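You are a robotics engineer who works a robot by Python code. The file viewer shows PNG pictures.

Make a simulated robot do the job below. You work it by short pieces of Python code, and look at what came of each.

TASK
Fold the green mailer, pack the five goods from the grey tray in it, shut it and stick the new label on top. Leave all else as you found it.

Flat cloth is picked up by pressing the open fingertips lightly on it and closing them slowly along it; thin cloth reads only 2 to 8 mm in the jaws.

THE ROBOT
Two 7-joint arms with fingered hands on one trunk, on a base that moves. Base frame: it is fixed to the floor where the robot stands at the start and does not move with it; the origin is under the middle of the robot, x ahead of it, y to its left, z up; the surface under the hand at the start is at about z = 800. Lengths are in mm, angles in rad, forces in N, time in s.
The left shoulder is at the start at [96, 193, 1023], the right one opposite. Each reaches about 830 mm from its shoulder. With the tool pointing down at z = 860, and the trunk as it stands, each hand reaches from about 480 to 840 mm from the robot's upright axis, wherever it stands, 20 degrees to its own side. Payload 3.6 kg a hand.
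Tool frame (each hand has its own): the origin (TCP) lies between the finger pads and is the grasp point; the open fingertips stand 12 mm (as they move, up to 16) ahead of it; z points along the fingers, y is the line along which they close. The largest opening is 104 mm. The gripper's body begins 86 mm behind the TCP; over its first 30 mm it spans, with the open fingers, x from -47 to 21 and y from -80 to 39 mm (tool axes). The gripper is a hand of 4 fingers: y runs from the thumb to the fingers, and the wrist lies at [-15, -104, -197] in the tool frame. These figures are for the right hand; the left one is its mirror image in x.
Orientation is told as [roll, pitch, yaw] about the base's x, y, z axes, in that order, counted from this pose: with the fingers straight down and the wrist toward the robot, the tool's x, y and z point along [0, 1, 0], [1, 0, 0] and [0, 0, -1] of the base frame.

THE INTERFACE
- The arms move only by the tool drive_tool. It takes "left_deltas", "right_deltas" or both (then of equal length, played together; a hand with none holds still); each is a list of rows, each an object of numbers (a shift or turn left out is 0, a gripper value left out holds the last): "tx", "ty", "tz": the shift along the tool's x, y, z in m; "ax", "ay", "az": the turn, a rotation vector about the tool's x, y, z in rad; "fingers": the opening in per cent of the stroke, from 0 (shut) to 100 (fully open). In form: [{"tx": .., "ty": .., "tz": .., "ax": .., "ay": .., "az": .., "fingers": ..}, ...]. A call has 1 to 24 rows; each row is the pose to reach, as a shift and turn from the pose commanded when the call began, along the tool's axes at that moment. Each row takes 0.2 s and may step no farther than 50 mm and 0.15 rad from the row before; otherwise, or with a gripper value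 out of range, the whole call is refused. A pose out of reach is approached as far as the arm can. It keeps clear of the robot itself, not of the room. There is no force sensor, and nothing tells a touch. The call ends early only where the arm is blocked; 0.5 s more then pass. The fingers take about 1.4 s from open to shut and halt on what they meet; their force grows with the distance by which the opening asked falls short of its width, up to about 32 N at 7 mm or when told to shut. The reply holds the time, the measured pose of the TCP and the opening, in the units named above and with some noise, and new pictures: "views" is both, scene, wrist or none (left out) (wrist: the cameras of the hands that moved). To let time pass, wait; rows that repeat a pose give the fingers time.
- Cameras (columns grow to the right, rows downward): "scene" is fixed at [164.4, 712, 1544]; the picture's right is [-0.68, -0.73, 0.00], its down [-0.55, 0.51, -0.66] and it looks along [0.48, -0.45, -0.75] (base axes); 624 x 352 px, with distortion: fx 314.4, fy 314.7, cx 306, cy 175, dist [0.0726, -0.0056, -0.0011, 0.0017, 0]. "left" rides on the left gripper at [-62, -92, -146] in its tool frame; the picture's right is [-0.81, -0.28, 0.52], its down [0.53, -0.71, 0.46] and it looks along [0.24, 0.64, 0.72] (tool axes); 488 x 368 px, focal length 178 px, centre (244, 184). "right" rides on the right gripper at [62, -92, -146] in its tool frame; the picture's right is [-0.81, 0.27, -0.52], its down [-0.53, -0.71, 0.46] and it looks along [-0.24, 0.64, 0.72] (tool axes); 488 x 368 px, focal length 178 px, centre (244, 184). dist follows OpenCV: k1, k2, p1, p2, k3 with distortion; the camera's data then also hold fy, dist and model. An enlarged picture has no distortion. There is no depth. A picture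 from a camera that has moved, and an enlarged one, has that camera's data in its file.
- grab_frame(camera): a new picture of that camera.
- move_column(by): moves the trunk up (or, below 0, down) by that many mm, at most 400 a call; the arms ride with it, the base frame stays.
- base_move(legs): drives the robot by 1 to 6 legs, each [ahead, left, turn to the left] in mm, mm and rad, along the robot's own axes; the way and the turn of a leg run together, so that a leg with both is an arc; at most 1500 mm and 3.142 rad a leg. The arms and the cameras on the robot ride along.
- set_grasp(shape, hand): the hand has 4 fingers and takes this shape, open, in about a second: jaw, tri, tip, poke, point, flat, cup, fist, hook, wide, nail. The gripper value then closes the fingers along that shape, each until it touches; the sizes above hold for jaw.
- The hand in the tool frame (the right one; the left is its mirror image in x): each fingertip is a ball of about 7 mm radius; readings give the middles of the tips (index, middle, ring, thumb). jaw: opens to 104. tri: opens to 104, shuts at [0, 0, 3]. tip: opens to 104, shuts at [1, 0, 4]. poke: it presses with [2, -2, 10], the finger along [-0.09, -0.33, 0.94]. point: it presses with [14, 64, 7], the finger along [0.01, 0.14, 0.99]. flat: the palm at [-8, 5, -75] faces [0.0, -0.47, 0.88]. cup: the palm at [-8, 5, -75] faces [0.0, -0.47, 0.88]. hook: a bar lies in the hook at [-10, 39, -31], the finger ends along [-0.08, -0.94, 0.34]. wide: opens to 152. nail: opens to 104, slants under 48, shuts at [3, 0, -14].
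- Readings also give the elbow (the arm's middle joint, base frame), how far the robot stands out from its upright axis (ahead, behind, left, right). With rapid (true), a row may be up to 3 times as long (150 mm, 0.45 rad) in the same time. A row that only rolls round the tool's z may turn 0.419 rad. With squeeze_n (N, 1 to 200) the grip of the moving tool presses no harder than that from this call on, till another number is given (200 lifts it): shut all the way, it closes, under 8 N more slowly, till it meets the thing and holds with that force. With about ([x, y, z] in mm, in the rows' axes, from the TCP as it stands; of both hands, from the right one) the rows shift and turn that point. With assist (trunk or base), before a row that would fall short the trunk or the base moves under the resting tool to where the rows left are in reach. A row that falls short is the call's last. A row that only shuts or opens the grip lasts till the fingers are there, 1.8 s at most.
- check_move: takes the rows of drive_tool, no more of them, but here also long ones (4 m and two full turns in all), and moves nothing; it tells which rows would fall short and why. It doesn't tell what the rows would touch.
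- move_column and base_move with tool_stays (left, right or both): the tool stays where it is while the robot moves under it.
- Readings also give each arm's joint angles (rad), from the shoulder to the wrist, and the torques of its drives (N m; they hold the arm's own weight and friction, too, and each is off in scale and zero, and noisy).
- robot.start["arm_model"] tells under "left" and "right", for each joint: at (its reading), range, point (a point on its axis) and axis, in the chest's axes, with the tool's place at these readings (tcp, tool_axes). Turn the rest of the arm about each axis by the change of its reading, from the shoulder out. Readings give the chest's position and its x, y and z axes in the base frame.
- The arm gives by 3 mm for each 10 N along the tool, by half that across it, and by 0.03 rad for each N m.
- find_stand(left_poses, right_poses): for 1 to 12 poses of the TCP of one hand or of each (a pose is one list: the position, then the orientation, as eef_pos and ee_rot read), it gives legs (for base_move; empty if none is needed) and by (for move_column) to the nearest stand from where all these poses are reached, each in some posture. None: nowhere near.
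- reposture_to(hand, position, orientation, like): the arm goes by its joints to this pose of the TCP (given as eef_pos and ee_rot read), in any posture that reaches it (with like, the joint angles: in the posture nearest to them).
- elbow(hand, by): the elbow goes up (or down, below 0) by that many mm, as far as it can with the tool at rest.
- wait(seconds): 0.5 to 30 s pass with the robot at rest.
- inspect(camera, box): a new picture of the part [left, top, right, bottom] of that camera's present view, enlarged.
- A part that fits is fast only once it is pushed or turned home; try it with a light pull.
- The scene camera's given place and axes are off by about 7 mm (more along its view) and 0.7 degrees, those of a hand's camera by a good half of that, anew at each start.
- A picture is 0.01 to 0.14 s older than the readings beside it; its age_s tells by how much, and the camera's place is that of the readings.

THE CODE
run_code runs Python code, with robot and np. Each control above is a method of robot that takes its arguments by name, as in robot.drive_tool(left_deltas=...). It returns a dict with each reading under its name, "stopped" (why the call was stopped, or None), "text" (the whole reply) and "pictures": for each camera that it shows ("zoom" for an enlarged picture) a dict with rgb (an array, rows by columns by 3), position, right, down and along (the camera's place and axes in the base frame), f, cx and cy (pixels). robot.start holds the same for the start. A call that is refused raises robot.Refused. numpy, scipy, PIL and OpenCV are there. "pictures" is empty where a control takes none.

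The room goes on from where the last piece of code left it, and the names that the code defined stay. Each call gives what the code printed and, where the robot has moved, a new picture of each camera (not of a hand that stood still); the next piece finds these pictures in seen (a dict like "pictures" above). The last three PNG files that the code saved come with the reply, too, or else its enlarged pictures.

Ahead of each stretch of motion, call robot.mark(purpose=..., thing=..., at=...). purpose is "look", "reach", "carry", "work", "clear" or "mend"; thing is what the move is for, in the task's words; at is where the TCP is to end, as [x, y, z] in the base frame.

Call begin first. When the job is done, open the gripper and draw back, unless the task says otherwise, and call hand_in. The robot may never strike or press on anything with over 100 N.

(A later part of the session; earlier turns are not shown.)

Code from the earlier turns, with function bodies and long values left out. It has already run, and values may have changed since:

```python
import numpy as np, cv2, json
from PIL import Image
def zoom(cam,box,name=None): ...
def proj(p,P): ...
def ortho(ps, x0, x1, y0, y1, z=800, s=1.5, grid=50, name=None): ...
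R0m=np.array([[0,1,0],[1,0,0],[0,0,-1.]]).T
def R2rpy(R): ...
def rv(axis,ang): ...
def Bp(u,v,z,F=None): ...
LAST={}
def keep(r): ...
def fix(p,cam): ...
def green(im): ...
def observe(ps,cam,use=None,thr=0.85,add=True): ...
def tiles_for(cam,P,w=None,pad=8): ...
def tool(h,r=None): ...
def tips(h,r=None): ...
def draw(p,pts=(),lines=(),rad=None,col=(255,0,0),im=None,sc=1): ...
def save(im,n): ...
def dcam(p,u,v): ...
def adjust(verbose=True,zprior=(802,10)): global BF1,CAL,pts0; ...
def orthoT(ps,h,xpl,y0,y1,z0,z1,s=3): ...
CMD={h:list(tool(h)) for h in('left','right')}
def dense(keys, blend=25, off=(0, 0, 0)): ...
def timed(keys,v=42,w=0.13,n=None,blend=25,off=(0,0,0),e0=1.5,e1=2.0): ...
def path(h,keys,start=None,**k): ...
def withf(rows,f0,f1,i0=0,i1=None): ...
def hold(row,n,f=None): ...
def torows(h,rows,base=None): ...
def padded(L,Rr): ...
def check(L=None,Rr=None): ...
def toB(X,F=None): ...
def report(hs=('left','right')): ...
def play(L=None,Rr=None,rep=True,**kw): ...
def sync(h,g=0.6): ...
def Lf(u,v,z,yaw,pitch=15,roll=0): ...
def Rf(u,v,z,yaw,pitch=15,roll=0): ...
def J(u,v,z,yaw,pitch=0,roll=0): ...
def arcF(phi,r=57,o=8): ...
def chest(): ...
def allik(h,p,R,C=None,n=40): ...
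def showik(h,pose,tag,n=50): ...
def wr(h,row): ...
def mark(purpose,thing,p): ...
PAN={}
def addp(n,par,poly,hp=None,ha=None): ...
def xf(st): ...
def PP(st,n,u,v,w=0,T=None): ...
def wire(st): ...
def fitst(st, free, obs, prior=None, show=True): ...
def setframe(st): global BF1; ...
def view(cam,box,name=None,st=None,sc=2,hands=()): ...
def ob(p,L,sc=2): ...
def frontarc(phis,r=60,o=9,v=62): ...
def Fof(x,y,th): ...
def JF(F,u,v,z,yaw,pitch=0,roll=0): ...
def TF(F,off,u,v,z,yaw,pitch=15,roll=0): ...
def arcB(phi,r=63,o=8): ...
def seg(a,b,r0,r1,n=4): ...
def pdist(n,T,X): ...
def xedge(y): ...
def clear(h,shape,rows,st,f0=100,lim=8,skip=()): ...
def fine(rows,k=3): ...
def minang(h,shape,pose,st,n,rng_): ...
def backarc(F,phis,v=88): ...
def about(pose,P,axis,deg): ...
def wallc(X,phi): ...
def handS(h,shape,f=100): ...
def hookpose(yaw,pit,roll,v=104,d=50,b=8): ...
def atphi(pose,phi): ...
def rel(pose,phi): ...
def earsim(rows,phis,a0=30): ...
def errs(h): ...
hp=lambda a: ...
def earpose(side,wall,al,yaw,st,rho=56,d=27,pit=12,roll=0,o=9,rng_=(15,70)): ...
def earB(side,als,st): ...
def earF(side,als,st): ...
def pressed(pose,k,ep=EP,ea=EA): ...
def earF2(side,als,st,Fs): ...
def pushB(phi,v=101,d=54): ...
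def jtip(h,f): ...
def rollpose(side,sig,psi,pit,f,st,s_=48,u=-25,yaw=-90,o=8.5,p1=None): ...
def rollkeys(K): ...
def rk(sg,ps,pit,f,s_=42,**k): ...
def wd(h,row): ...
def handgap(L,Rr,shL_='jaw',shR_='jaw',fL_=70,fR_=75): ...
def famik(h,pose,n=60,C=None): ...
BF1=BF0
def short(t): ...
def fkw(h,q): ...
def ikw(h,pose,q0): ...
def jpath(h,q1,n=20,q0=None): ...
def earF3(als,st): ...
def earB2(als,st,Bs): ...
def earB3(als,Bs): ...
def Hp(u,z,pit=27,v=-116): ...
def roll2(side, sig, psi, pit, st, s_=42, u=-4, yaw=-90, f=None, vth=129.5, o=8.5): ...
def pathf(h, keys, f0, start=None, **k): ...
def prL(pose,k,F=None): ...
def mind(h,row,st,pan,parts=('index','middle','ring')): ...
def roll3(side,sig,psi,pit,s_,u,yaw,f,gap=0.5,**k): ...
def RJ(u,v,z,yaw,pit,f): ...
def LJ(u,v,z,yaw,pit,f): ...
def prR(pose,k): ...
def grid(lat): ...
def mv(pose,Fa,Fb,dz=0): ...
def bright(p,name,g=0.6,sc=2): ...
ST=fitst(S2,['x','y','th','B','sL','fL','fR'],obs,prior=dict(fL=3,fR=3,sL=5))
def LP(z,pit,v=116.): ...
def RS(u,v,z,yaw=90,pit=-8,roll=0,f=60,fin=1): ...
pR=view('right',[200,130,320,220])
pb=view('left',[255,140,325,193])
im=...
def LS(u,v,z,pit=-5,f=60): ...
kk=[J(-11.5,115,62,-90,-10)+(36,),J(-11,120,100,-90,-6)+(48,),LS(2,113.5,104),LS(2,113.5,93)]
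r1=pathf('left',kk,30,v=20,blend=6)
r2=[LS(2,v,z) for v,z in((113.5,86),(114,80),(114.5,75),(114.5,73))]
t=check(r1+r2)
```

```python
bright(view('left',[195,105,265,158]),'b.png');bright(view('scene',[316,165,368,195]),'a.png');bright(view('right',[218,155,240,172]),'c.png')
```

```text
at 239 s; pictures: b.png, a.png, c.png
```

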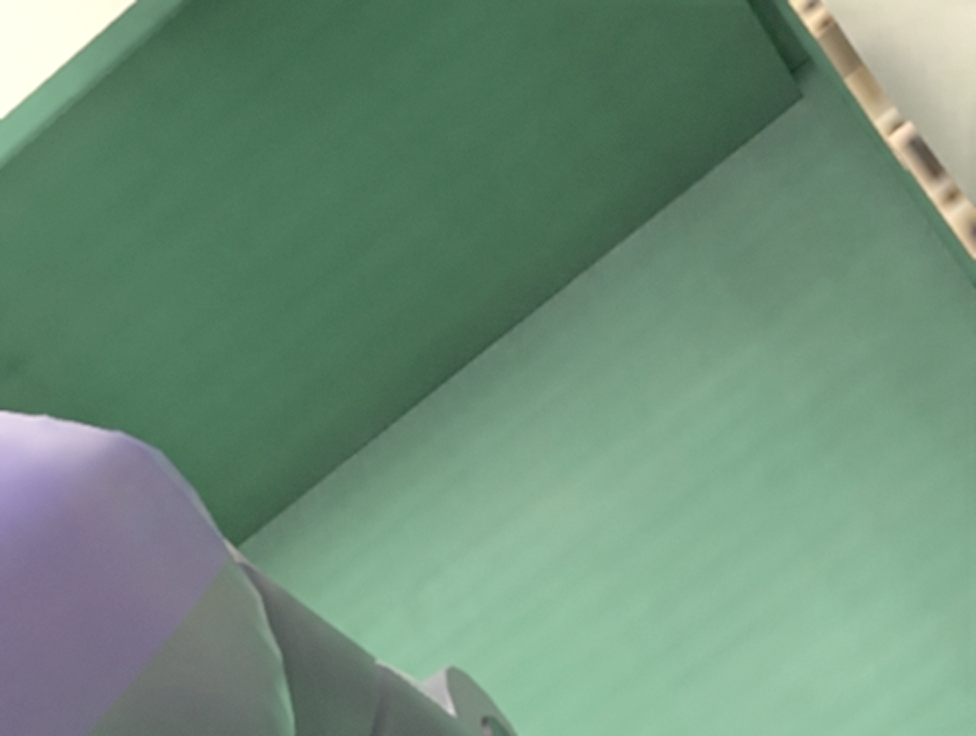

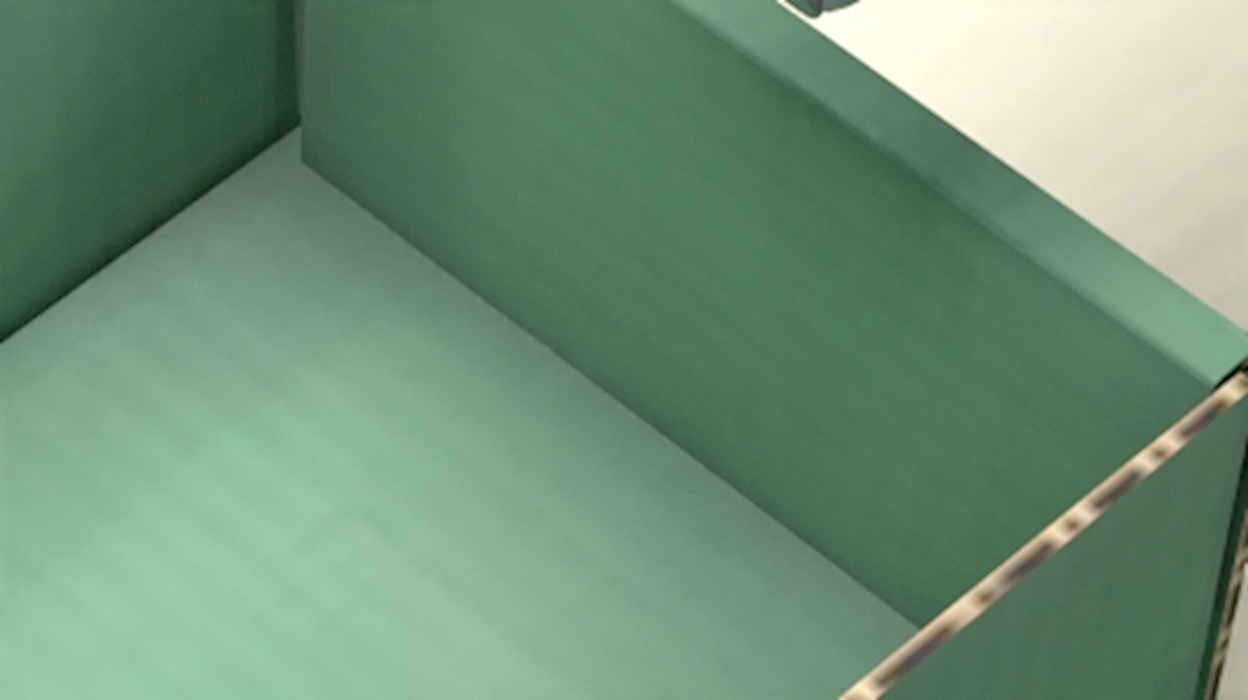

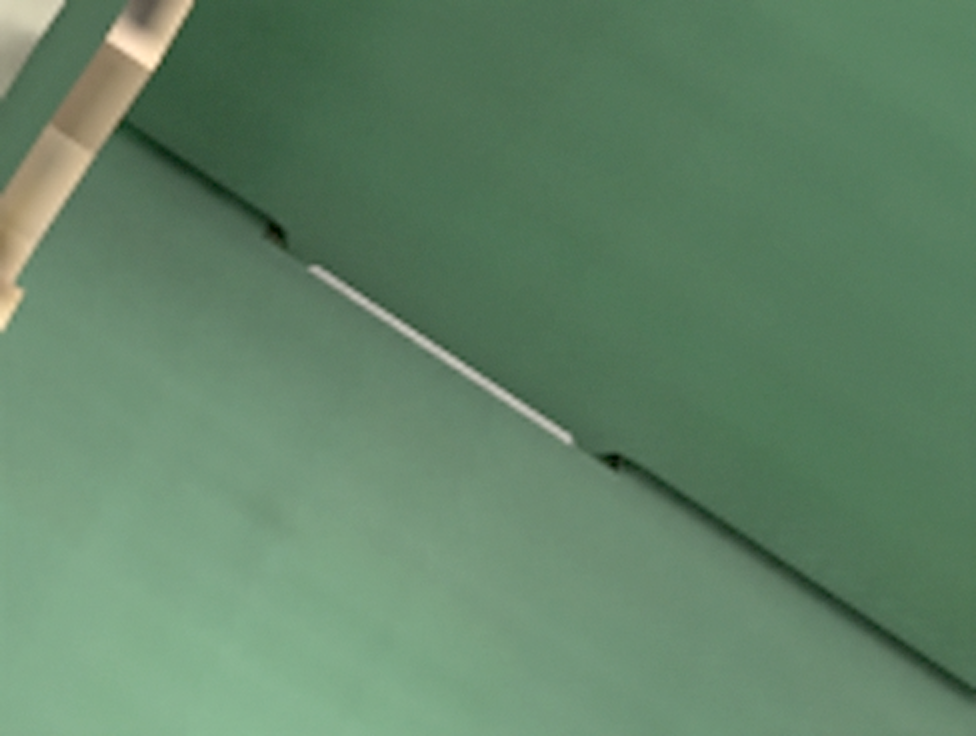

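```python
r2=[LS(2,v,z,p) for v,z,p in((115.5,69.5,-5.3),(116.5,66.5,-5.6),(117,64.5,-5.8),(117,64.5,-5.8))]
mark('work','left inner wall, press its top down',r2[-1][0]);play(r2)
bright(view('right',[210,145,270,190]),'c.png');bright(view('left',[215,140,325,223]),'b.png')
```

```text
left tcpB [ -7.9 149.9  92.6] err [ 1.1 -4.9 19.9] [-0.051 -0.015 -0.006] gap 63.1 tips [[-6.3, 37.6, 3.9], [9.7, 36.7, 3.2], [27.6, 38.9, 0.0], [0.0, -39.4, 2.6]]
   tipsB [[-14.3, 112.6, 86.7], [1.7, 113.4, 87.7], [19.6, 110.9, 91.1], [-7.6, 189.4, 92.0]]
   q [1.03, 0.463, -0.787, 0.977, 1.435, -1.499, -1.59] tau [1.29, 3.76, -3.39, -4.25, -4.35, 2.23, -0.44] elbowB [-280.  231.  329.]
t 240.6 chest [87.2, 193.9, 1306.5]
at 241 s; pictures: scene, c.png, b.png
```

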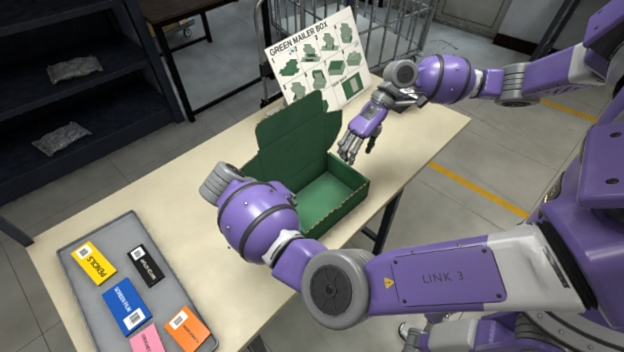

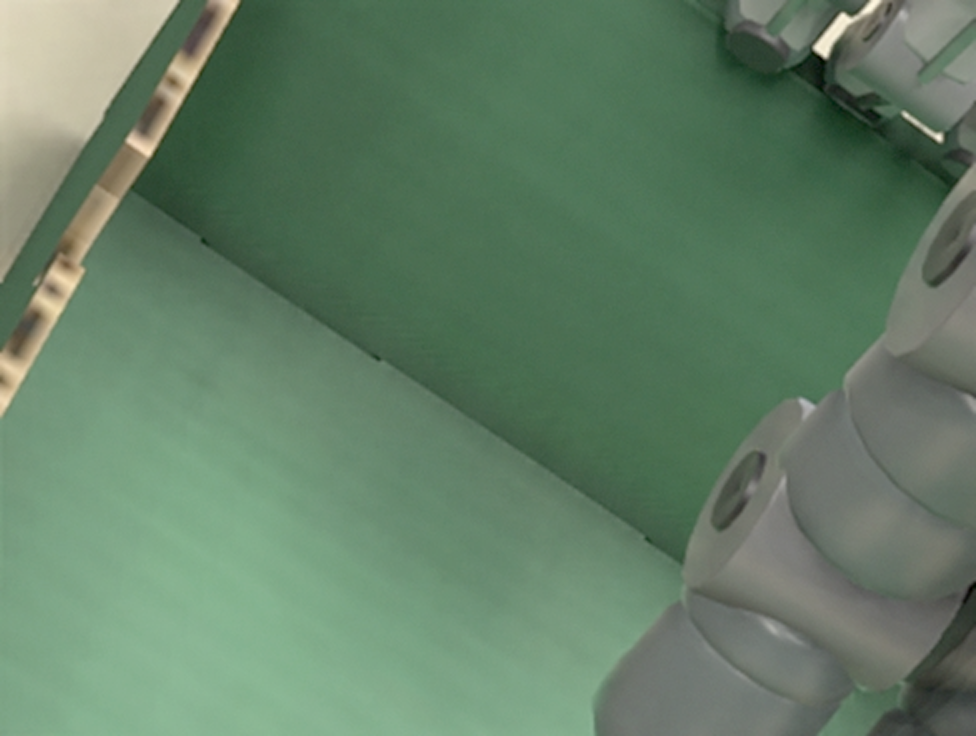

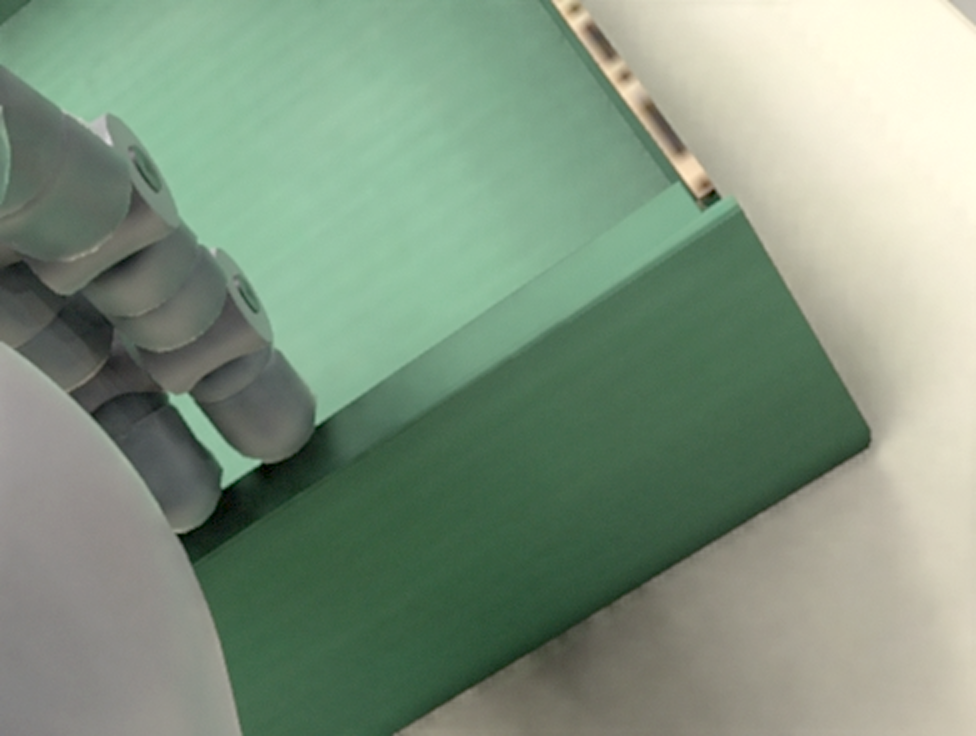

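```python
def W(x,y,z,yaw,pit=0,roll=0): return np.array([x,y,z],float),rv([0,0,1],np.radians(yaw))@rv([1,0,0],np.radians(roll))@rv([0,1,0],-np.radians(pit))@R0m
def rel(pose,a,b):
    # pose carried by the robot from stand a to stand b (x,y,heading)
    Q=rv([0,0,1],b[2]-a[2]);return np.array([b[0],b[1],0])+Q@(pose[0]-[a[0],a[1],0]),Q@pose[1]
A0=LAST['robot x, y, heading'];B0=(215,510,0.0)
hovF=W(492,765,890,6,0)
preL=rel(hovF,B0,A0);print(preL[0],R2rpy(preL[1]),wd('left',preL))
kL=[LS(2,114,104),W(500,520,925,-65,-5),preL]
rowsL=withf(path('left',kL,v=34,w=0.13,blend=15),60,97,4,12)
parkR=J(10,-235,135,90,12)
rowsR=hold(tuple(CMD['right']),2)+path('right',[parkR],v=20)
print([wd('left',r) for r in rowsL]);print(clear('left','jaw',fine(rowsL)[4:],ST,60,lim=10));print(check(rowsL,rowsR))
```

```text
[298.7007312  512.60356425 890.        ] [0.         0.         0.35471976] 275
[557, 543, 530, 516, 502, 480, 456, 433, 410, 388, 367, 348, 329, 313, 298, 286, 277, 275]

every row is in reach
at 241 s; pictures: scene
```

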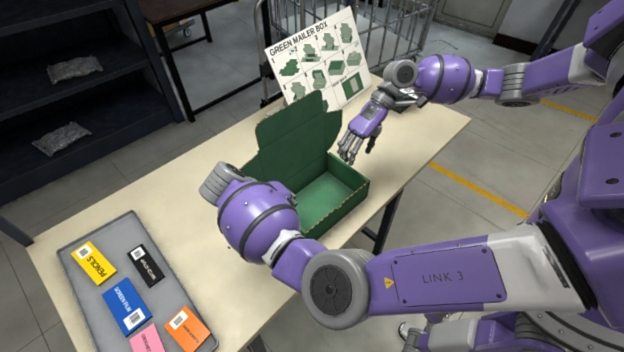

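```python
rowsL=path('left',[LS(2,114,100),LS(0,135,125)],v=18,blend=6)
rowsR=path('right',[parkR],v=24)
t=check(rowsL,rowsR);assert 'short' not in t,t
mark('clear','green mailer side walls',rowsL[-1][0]);play(rowsL,rowsR)
pR=view('right',None,'b.png',ST)
uv,_=proj(pR,np.array([Bp(-60,112,2),Bp(60,112,2)]));print(uv)
c=uv.mean(0);bright(view('right',[int(c[0]-35),int(c[1]-26),int(c[0]+35),int(c[1]+26)]),'c.png')
pS2=view('scene',[230,85,400,250],'a.png',ST)
```

```text
left tcpB [-12.  173.5 135.1] err [-1.   0.6  2.5] [-0.    -0.002  0.   ] gap 63.9 tips [[-6.3, 37.6, 3.9], [10.5, 38.1, 3.8], [27.6, 38.9, 0.0], [0.5, -40.3, 3.1]]
   tipsB [[-18.3, 136.4, 127.9], [-1.5, 135.9, 128.0], [15.6, 134.8, 131.8], [-11.5, 213.9, 135.5]]
   q [1.065, 0.536, -0.764, 1.093, 1.438, -1.588, -1.503] tau [15.59, 2.09, 5.2, 1.5, 0.7, 0.15, -0.05] elbowB [-288.  252.  345.]
right tcpB [  10.7 -235.3  134.4] err [ 0.7 -0.3 -0.6] [-0.    -0.003 -0.002] gap 62.3 tips [[6.0, 37.7, 4.6], [-11.1, 38.7, 4.1], [-27.7, 39.3, 0.5], [0.1, -38.6, 2.9]]
   tipsB [[4.8, -197.5, 137.7], [21.9, -196.6, 138.5], [38.5, -196.8, 142.1], [10.6, -272.5, 123.6]]
   q [0.503, 0.852, -0.407, 1.632, -1.485, 1.194, 2.004] tau [14.46, 6.69, 8.44, 3.4, 0.42, -0.12, 0.04] elbowB [-230. -511.  312.]
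t 243.0 chest [90.2, 195.6, 1306.2]
[[218.3262536  136.35847899]
 [252.49352495 160.52188811]]
at 243 s; pictures: scene, right, left, b.png, c.png, a.png
```

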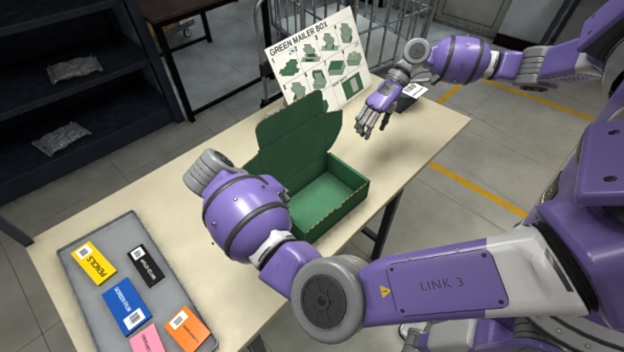

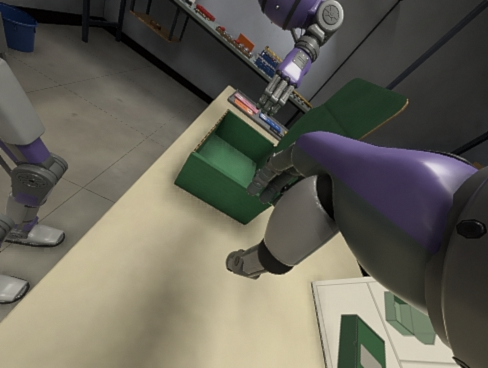

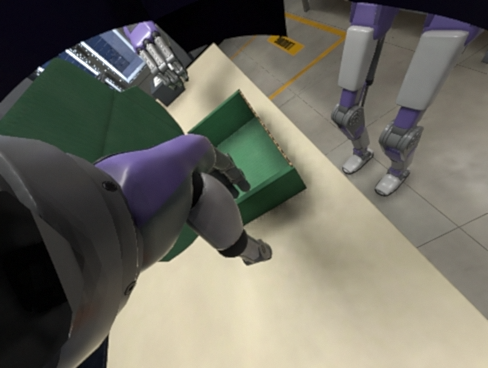

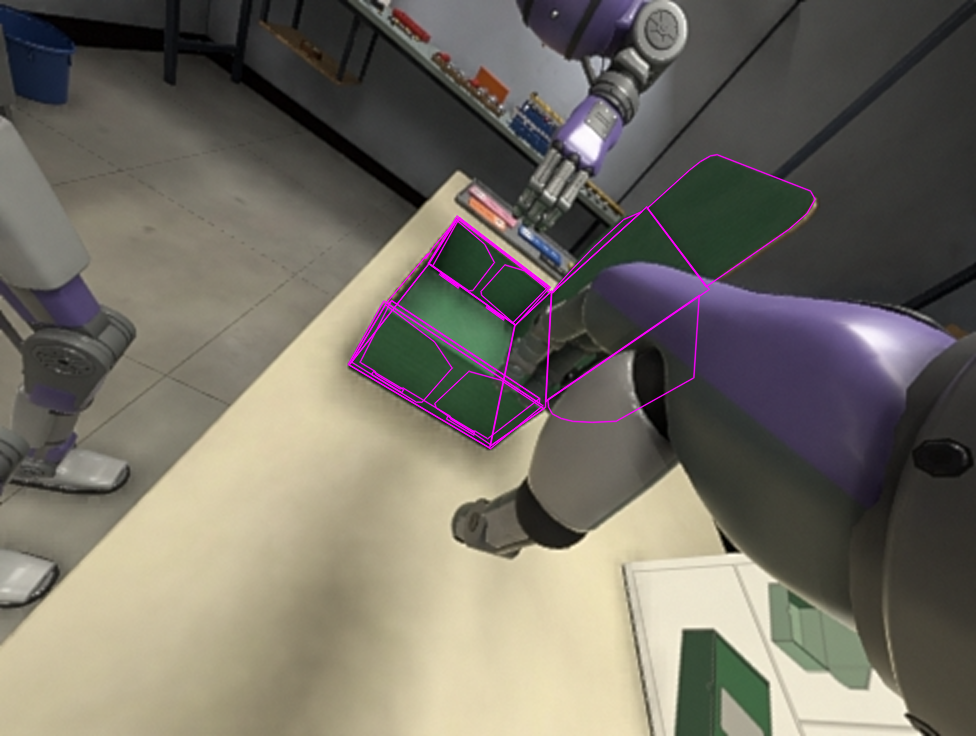

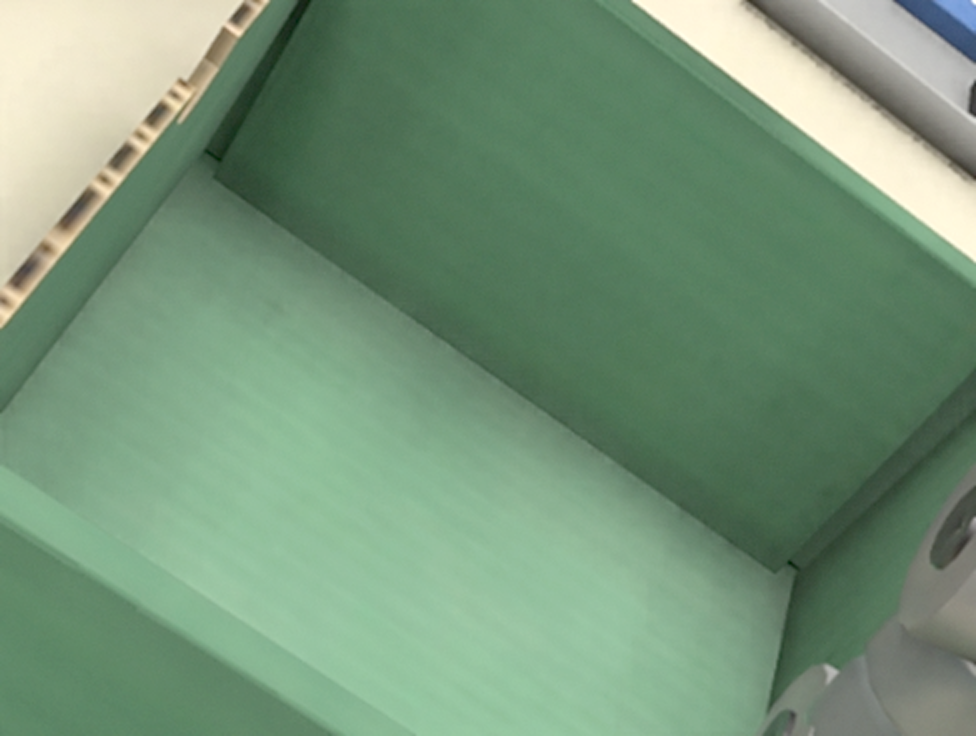

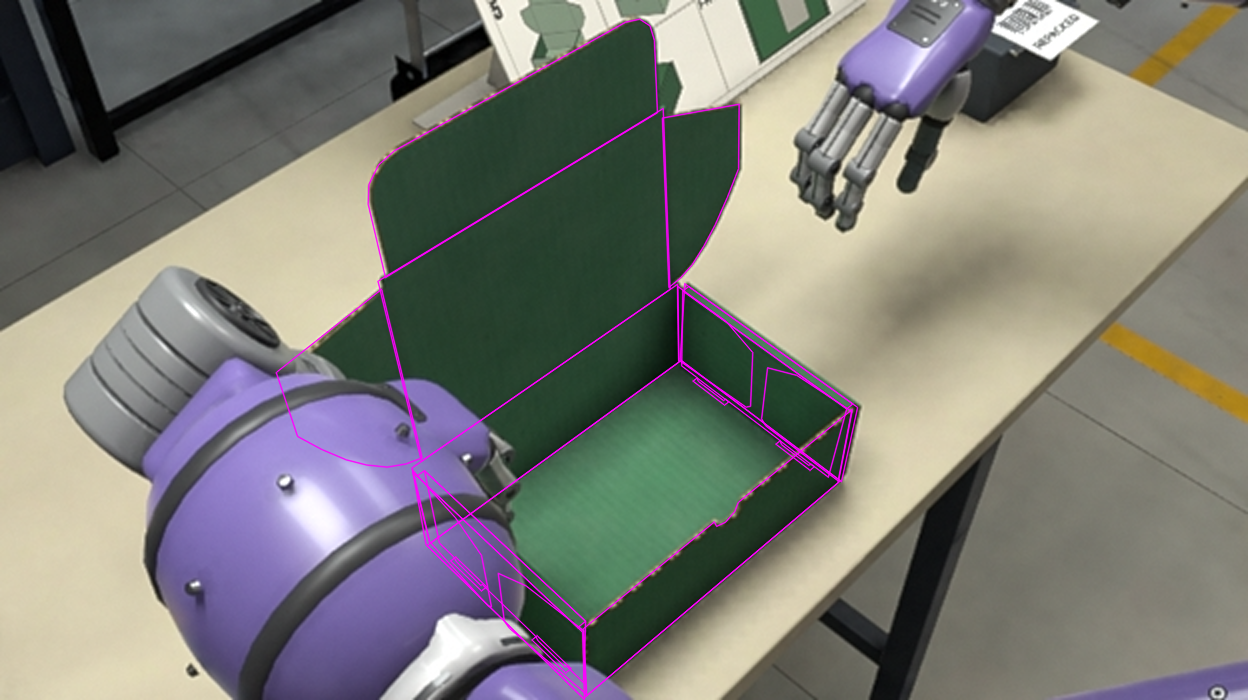

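```python
print(PAN)
g=robot.grab_frame(camera='scene')['pictures']['scene']
save(cv2.resize(g['rgb'],None,fx=2,fy=2,interpolation=cv2.INTER_CUBIC),'s.png')
```

```text
{'base': {'par': None, 'poly': array([[ -76.5, -120. ,    0. ],
       [  76.5, -120. ,    0. ],
       [  76.5,  120. ,    0. ],
       [ -76.5,  120. ,    0. ]]), 'hp': None, 'ha': None}, 'F': {'par': 'base', 'poly': array([[ -76.5, -117.5,    0. ],
       [-154. , -117.5,    0. ],
       [-154. ,  -10.5,    0. ],
       [-147. ,   -8. ,    0. ],
       [-143.5,    0. ,    0. ],
       [-147. ,    8. ,    0. ],
       [-154. ,   10.5,    0. ],
       [-154. ,  117.5,    0. ],
       [ -76.5,  117.5,    0. ]]), 'hp': array([-76.5,   0. ,   0. ]), 'ha': array([0., 1., 0.])}, 'B': {'par': 'base', 'poly': array([[  76.5, -117.5,    0. ],
       [ 154. , -117.5,    0. ],
       [ 154. ,  117.5,    0. ],
       [  76.5,  117.5,    0. ]]), 'hp': array([76.5,  0. ,  0. ]), 'ha': array([ 0., -1.,  0.])}, 'lid': {'par': 'B', 'poly': array([[ 154., -110.,    0.],
       [ 303., -110.,    0.],
       [ 303.,  110.,    0.],
       [ 154.,  110.,    0.]]), 'hp': array([154.,   0.,   0.]), 'ha': array([ 0., -1.,  0.])}, 'tuck': {'par': 'lid', 'poly': array([[ 302.5, -105. ,    0. ],
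       [ 353. , -105. ,    0. ],
       [ 364. , -102. ,    0. ],
       [ 372. ,  -94. ,    0. ],
       [ 375. ,  -83. ,    0. ],
       [ 375. ,   83. ,    0. ],
       [ 372. ,   94. ,    0. ],
       [ 364. ,  102. ,    0. ],
       [ 353. ,  105. ,    0. ],
       [ 302.5,  105. ,    0. ]]), 'hp': array([302.5,   0. ,   0. ]), 'ha': array([ 0., -1.,  0.])}, 'eFL': {'par': 'F', 'poly': array([[ -78.5,  117.5,    0. ],
       [ -78.5,  185. ,    0. ],
       [ -82.5,  189.2,    0. ],
       [-136.3,  189.2,    0. ],
       [-148.8,  164.3,    0. ],
       [-152. ,  117.5,    0. ]]), 'hp': array([  0. , 117.5,   0. ]), 'ha': array([1., 0., 0.])}, 'eBL': {'par': 'B', 'poly': array([[ 78.5, 117.5,   0. ],
       [ 78.5, 185. ,   0. ],
       [ 82.5, 189.2,   0. ],
       [136.3, 189.2,   0. ],
       [148.8, 164.3,   0. ],
       [152. , 117.5,   0. ]]), 'hp': array([  0. , 117.5,   0. ]), 'ha': array([1., 0., 0.])}, 'sL': {'par': 'base', 'poly': array([[-77.5, 120. ,   0. ],
       [-77.5, 199.3,   0. ],
       [ 77.5, 199.3,   0. ],
       [ 77.5, 120. ,   0. ]]), 'hp': array([  0., 120.,   0.]), 'ha': array([1., 0., 0.])}, 'pL': {'par': 'sL', 'poly': array([[-73.5, 199.3,   0. ],
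       [-73.5, 205.3,   0. ],
       [ 73.5, 205.3,   0. ],
       [ 73.5, 199.3,   0. ]]), 'hp': array([  0. , 199.3,   0. ]), 'ha': array([1., 0., 0.])}, 'iL': {'par': 'pL', 'poly': array([[-73.5, 205.3,   0. ],
       [-70.3, 281. ,   0. ],
       [-55. , 281. ,   0. ],
       [-53. , 284. ,   0. ],
       [-28. , 284. ,   0. ],
       [-26. , 281. ,   0. ],
       [ 26. , 281. ,   0. ],
       [ 28. , 284. ,   0. ],
       [ 53. , 284. ,   0. ],
       [ 55. , 281. ,   0. ],
       [ 70.3, 281. ,   0. ],
       [ 73.5, 205.3,   0. ]]), 'hp': array([  0. , 205.3,   0. ]), 'ha': array([1., 0., 0.])}, 'fL': {'par': 'lid', 'poly': array([[156.5, 109. ,   0. ],
       [158. , 120. ,   0. ],
       [163. , 132. ,   0. ],
       [173. , 144. ,   0. ],
       [185. , 155. ,   0. ],
       [202. , 167. ,   0. ],
       [220.4, 178. ,   0. ],
       [272.3, 178. ,   0. ],
       [296.5, 109. ,   0. ]]), 'hp': array([  0., 109.,   0.]), 'ha': array([1., 0., 0.])}, 'eFR': {'par': 'F', 'poly': array([[ -78.5, -117.5,    0. ],
       [ -78.5, -185. ,    0. ],
       [ -82.5, -189.2,    0. ],
       [-136.3, -189.2,    0. ],
       [-148.8, -164.3,    0. ],
       [-152. , -117.5,    0. ]]), 'hp': array([   0. , -117.5,    0. ]), 'ha': array([-1.,  0.,  0.])}, 'eBR': {'par': 'B', 'poly': array([[  78.5, -117.5,    0. ],
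       [  78.5, -185. ,    0. ],
       [  82.5, -189.2,    0. ],
       [ 136.3, -189.2,    0. ],
       [ 148.8, -164.3,    0. ],
       [ 152. , -117.5,    0. ]]), 'hp': array([   0. , -117.5,    0. ]), 'ha': array([-1.,  0.,  0.])}, 'sR': {'par': 'base', 'poly': array([[ -77.5, -120. ,    0. ],
       [ -77.5, -199.3,    0. ],
       [  77.5, -199.3,    0. ],
       [  77.5, -120. ,    0. ]]), 'hp': array([   0., -120.,    0.]), 'ha': array([-1.,  0.,  0.])}, 'pR': {'par': 'sR', 'poly': array([[ -73.5, -199.3,    0. ],
       [ -73.5, -205.3,    0. ],
       [  73.5, -205.3,    0. ],
       [  73.5, -199.3,    0. ]]), 'hp': array([   0. , -199.3,    0. ]), 'ha': array([-1.,  0.,  0.])}, 'iR': {'par': 'pR', 'poly': array([[ -73.5, -205.3,    0. ],
       [ -70.3, -281. ,    0. ],
       [ -55. , -281. ,    0. ],
       [ -53. , -284. ,    0. ],
       [ -28. , -284. ,    0. ],
       [ -26. , -281. ,    0. ],
       [  26. , -281. ,    0. ],
       [  28. , -284. ,    0. ],
       [  53. , -284. ,    0. ],
       [  55. , -281. ,    0. ],
       [  70.3, -281. ,    0. ],
       [  73.5, -205.3,    0. ]]), 'hp': array([   0. , -205.3,    0. ]), 'ha': array([-1.,  0.,  0.])}, 'fR': {'par': 'lid', 'poly': array([[ 156.5, -109. ,    0. ],
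       [ 158. , -120. ,    0. ],
       [ 163. , -132. ,    0. ],
       [ 173. , -144. ,    0. ],
       [ 185. , -155. ,    0. ],
       [ 202. , -167. ,    0. ],
       [ 220.4, -178. ,    0. ],
       [ 272.3, -178. ,    0. ],
       [ 296.5, -109. ,    0. ]]), 'hp': array([   0., -109.,    0.]), 'ha': array([-1.,  0.,  0.])}}
at 243 s; pictures: s.png
```

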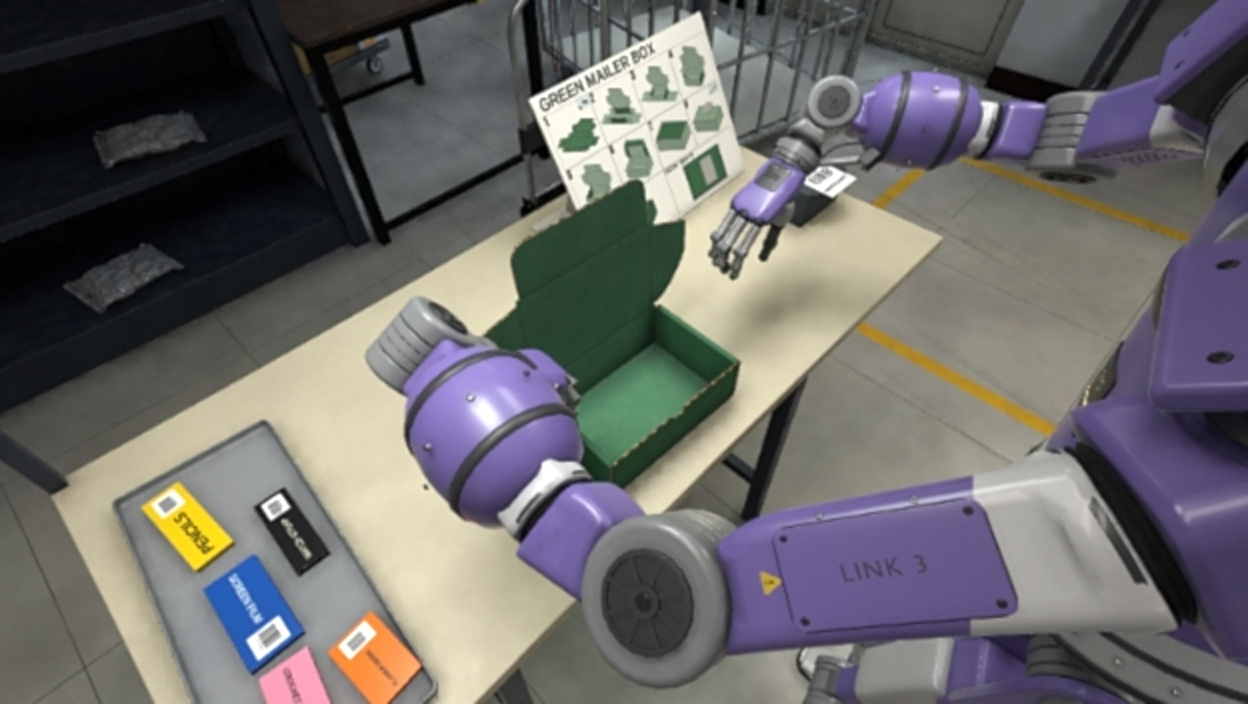

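```python
print(LAST['text'])
p=zoom('scene',[260,0,380,115],'board.png')
```

```text
time: 243.0
left_eef_pos: [523.6, 504.6, 935.1]
left_ee_rot: [0.002, 0.087, -1.569]
left_finger_gap: 63.9
left_shape: jaw
left_fingertips: [[-6.3, 37.6, 3.9], [10.5, 38.1, 3.8], [27.6, 38.9, 0.0], [0.5, -40.3, 3.1]]
left_joint angles: [1.065, 0.536, -0.764, 1.093, 1.438, -1.588, -1.503]
left_joint torques: [15.59, 2.09, 5.2, 1.5, 0.7, 0.15, -0.05]
left_elbow: [247.2, 582.5, 1145.1]
right_eef_pos: [546.9, 95.8, 934.4]
right_ee_rot: [-0.003, -0.209, 1.571]
right_finger_gap: 62.3
right_shape: jaw
right_fingertips: [[6.0, 37.7, 4.6], [-11.1, 38.7, 4.1], [-27.7, 39.3, 0.5], [0.1, -38.6, 2.9]]
right_joint angles: [0.503, 0.852, -0.407, 1.632, -1.485, 1.194, 2.004]
right_joint torques: [14.46, 6.69, 8.44, 3.4, 0.42, -0.12, 0.04]
right_elbow: [306.4, -180.3, 1111.6]
left joints allow a turn about the tool's z of: [1.396, -4.887]
right joints allow a turn about the tool's z of: [0.698, -5.585]
trunk travel left (down, up): [-525.0, 12.0]
robot x, y, heading: [93.4, 197.0, 0.25]
stands out: [575.0, 260.0, 409.0, 495.0]
chest position: [90.2, 195.6, 1306.2]
chest axes: [[0.9542, 0.245, -0.1719], [-0.2487, 0.9686, 0.0], [0.1665, 0.0427, 0.9851]]
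at 243 s; pictures: board.png
```

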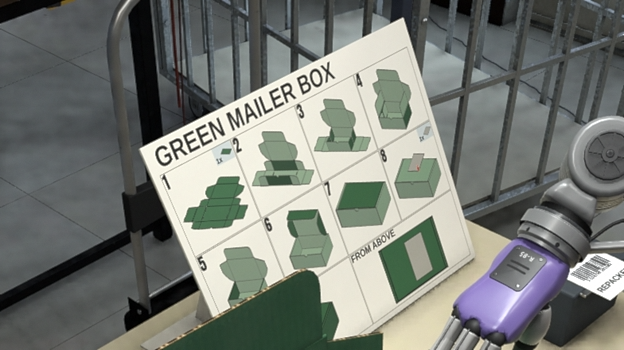

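```python
TS2=[fix(p,'scene') for p in tiles_for('scene',[[400,700,810],[900,700,810],[900,930,810],[400,930,810]],w=80)]
o=ortho(TS2,390,900,690,930,z=813,s=2.4,grid=20,name='tray.png')
print(len(TS2))
```

```text
12
at 243 s; pictures: tray.png
```

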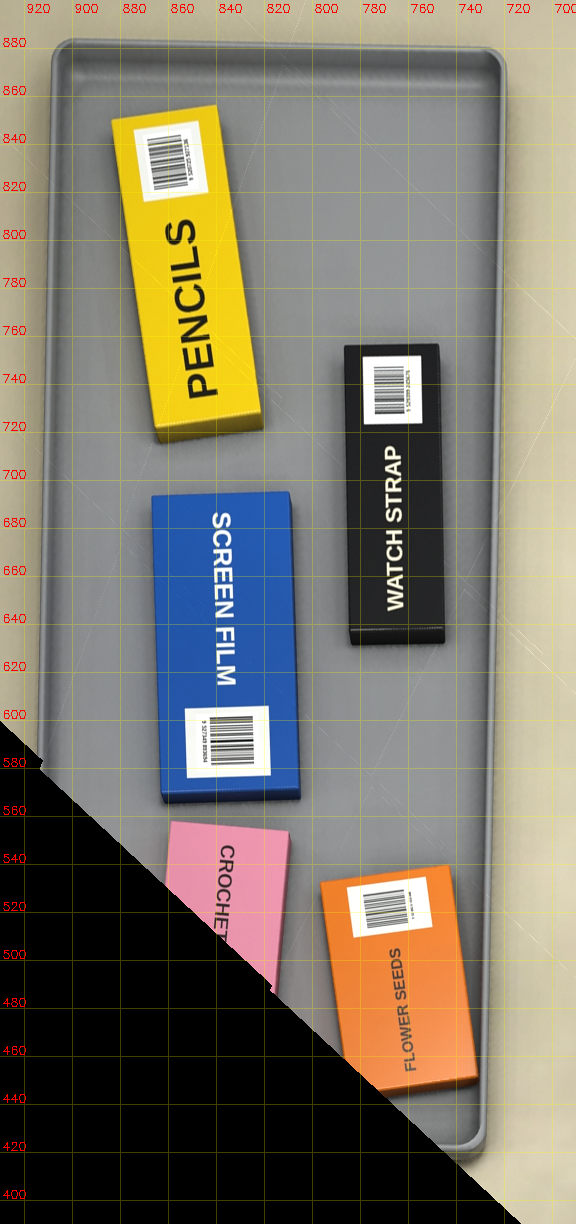

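```python
mark('reach','goods in the grey tray',tool('left')[0])
r=robot.base_move(legs=[[160,296,-0.25]],tool_stays='both');keep(r)
print(r['text'])
for h in('left','right'):
    print(h,(tool(h)[0]-CMD[h][0]).round(1));CMD[h]=list(tool(h))
```

```text
time: 250.2
left_eef_pos: [519.7, 505.8, 933.4]
left_ee_rot: [-0.001, 0.093, -1.573]
left_finger_gap: 63.9
left_shape: jaw
left_fingertips: [[-6.3, 37.6, 3.9], [10.5, 38.1, 3.8], [27.6, 38.9, 0.0], [0.5, -40.3, 3.1]]
left_joint angles: [0.71, 0.485, -0.927, 2.026, 1.009, -1.403, -0.459]
left_joint torques: [9.82, -0.96, 4.87, 3.43, 0.31, 0.58, -0.07]
left_elbow: [388.8, 832.6, 1066.5]
right_eef_pos: [542.1, 98.5, 934.9]
right_ee_rot: [-0.001, -0.211, 1.57]
right_finger_gap: 62.3
right_shape: jaw
right_fingertips: [[6.0, 37.7, 4.6], [-11.1, 38.7, 4.1], [-27.7, 39.3, 0.5], [0.1, -38.6, 2.9]]
right_joint angles: [0.401, 1.091, -0.244, 1.182, -1.183, 1.642, 1.295]
right_joint torques: [12.74, 11.45, 8.3, 1.63, 0.49, 0.6, -0.02]
right_elbow: [288.6, 48.3, 1165.1]
trunk travel left (down, up): [-525.0, 11.0]
robot x, y, heading: [213.3, 513.2, 0.004]
stands out: [388.0, 260.0, 391.0, 631.0]
chest position: [206.0, 513.9, 1305.6]
chest axes: [[0.9855, 0.0001, -0.1694], [-0.0001, 1.0, -0.0002], [0.1694, 0.0002, 0.9855]]
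left [-4.9  1.8  0.8]
right [-4.1  2.4 -0.1]
at 250 s; pictures: scene, right, left
```

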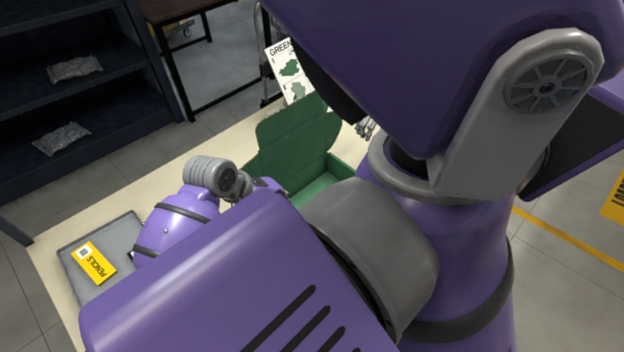

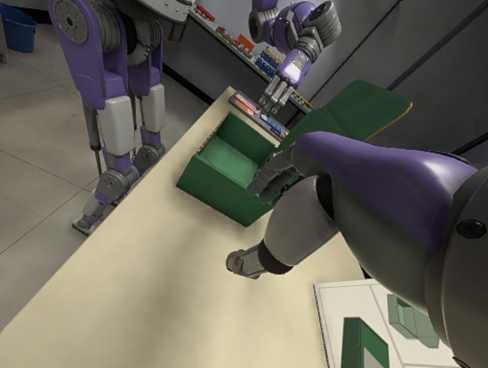

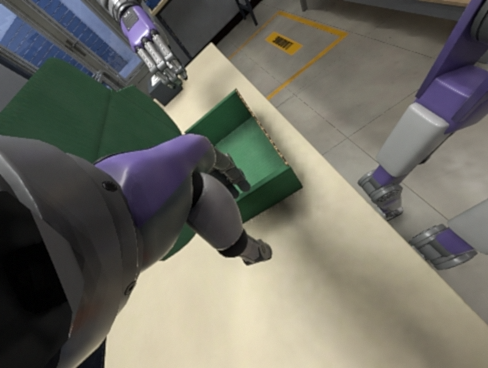

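```python
shL=np.array([228.3,706.2,1303]);shR=np.array([228.3,320.2,1303])
pL=view('left',[170,70,330,230],'l.png',ST)
pR=view('right',[160,80,320,240],'r.png',ST)
```

```text
at 250 s; pictures: l.png, r.png
```

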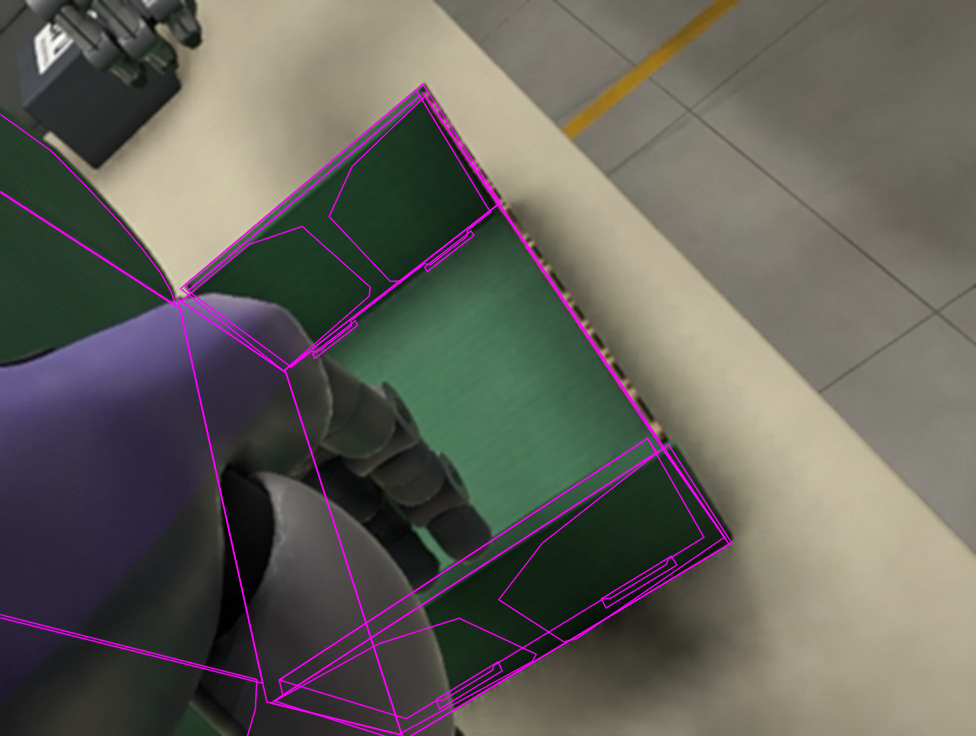

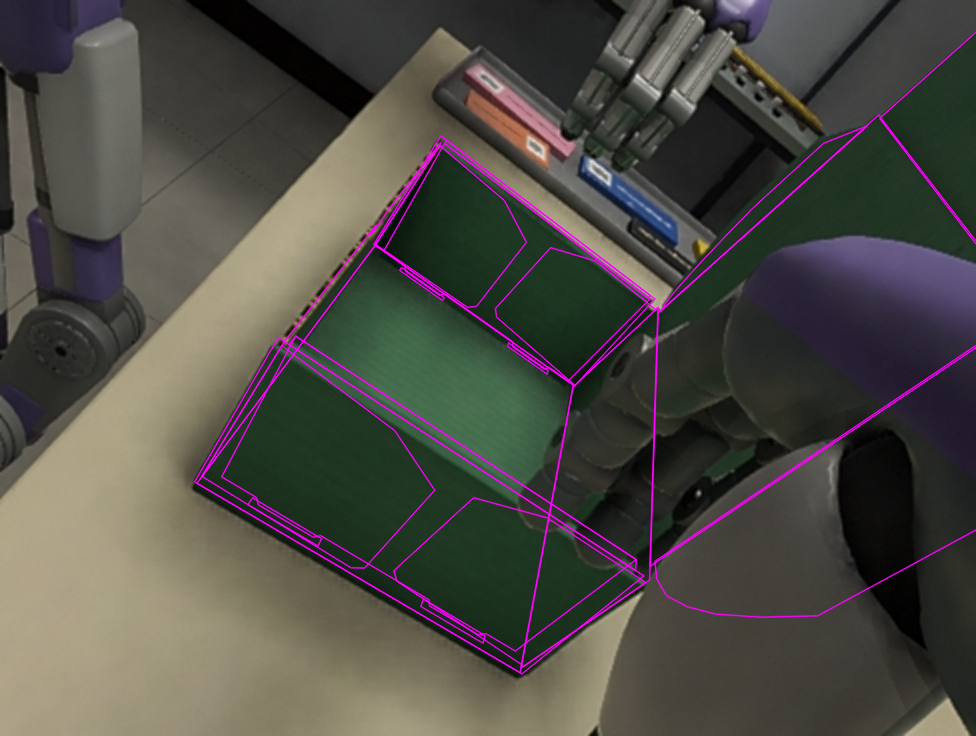

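```python
tgt=W(494,764,868,6.5)
L=withf(path('left',[W(505,680,925,-20),tgt],v=45,w=0.145,blend=60),60,100,1,-2)
print(len(L),[wd('left',r) for r in L[::3]],clear('left','jaw',L,ST,60,lim=25));c=check(L);print(c);assert 'short' not in c
mark('reach','flower seeds',tgt[0]);play(L)
pL=view('left',None,'l.png',hands=['left'])
```

```text
14 [360, 311, 277, 263, 290] 
every row is in reach
left tcpB [-41.3 434.4  68.5] err [0.  1.5 0.5] [ 0.002  0.003 -0.002] gap 98.0 tips [[-6.6, 59.6, 2.8], [10.8, 58.4, 4.3], [28.0, 60.3, 0.0], [-0.1, -59.5, 0.3]]
   tipsB [[18.7, 434.4, 65.5], [15.6, 451.6, 64.0], [15.6, 468.9, 68.4], [-100.4, 427.8, 68.4]]
   q [-0.316, 0.789, -0.199, 2.316, 0.082, -1.107, 0.848] tau [1.97, 5.93, 4.22, 3.51, -0.19, 0.52, -0.14] elbowB [-386.  594.  292.]
t 254.0 chest [206.0, 513.7, 1305.6]
at 254 s; pictures: scene, left, l.png
```

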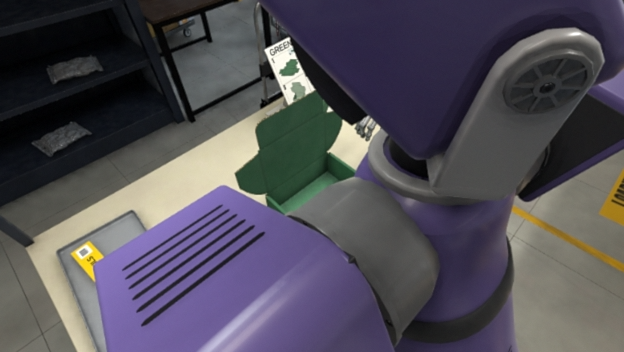

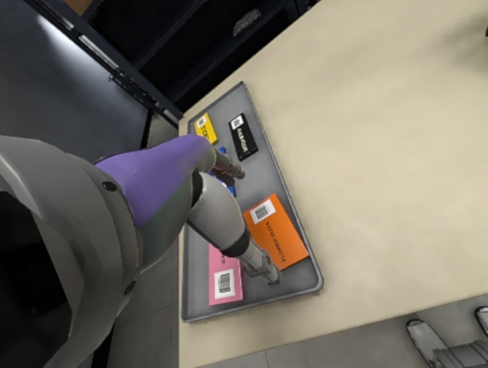

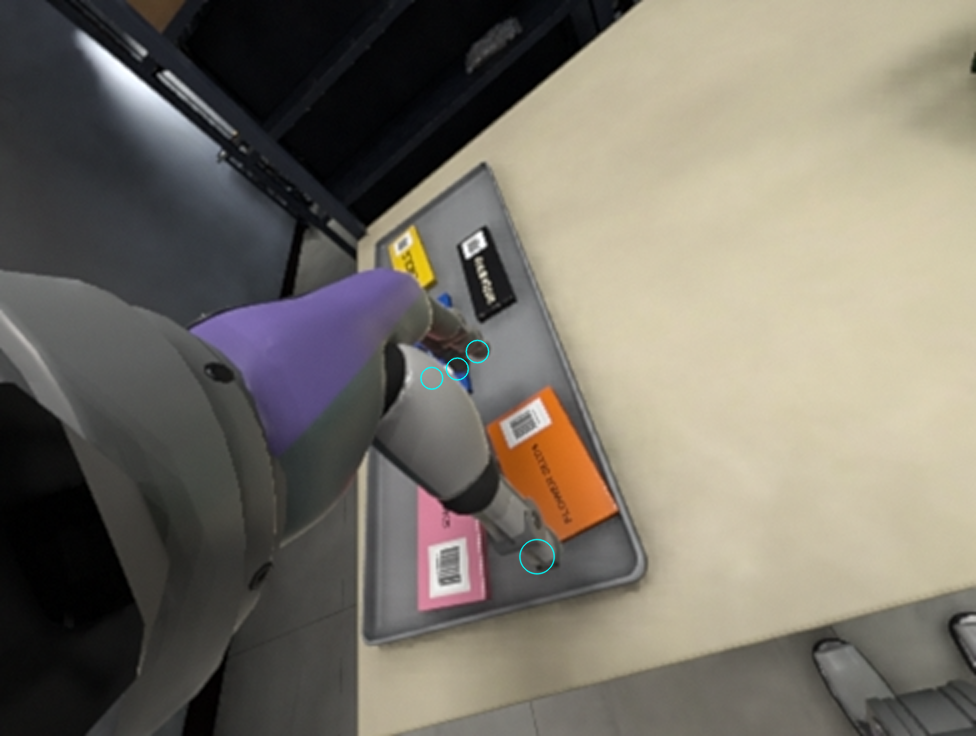

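```python
TL1=[fix(p,'left') for p in tiles_for('left',[[400,700,810],[800,700,810],[800,900,810],[400,930,810]],w=82)]
o=ortho(TL1,395,780,700,930,z=813,s=3,grid=20,name='o.png')
pF=view('left',[235,185,335,305],'l.png')
```

```text
at 254 s; pictures: o.png, l.png
```

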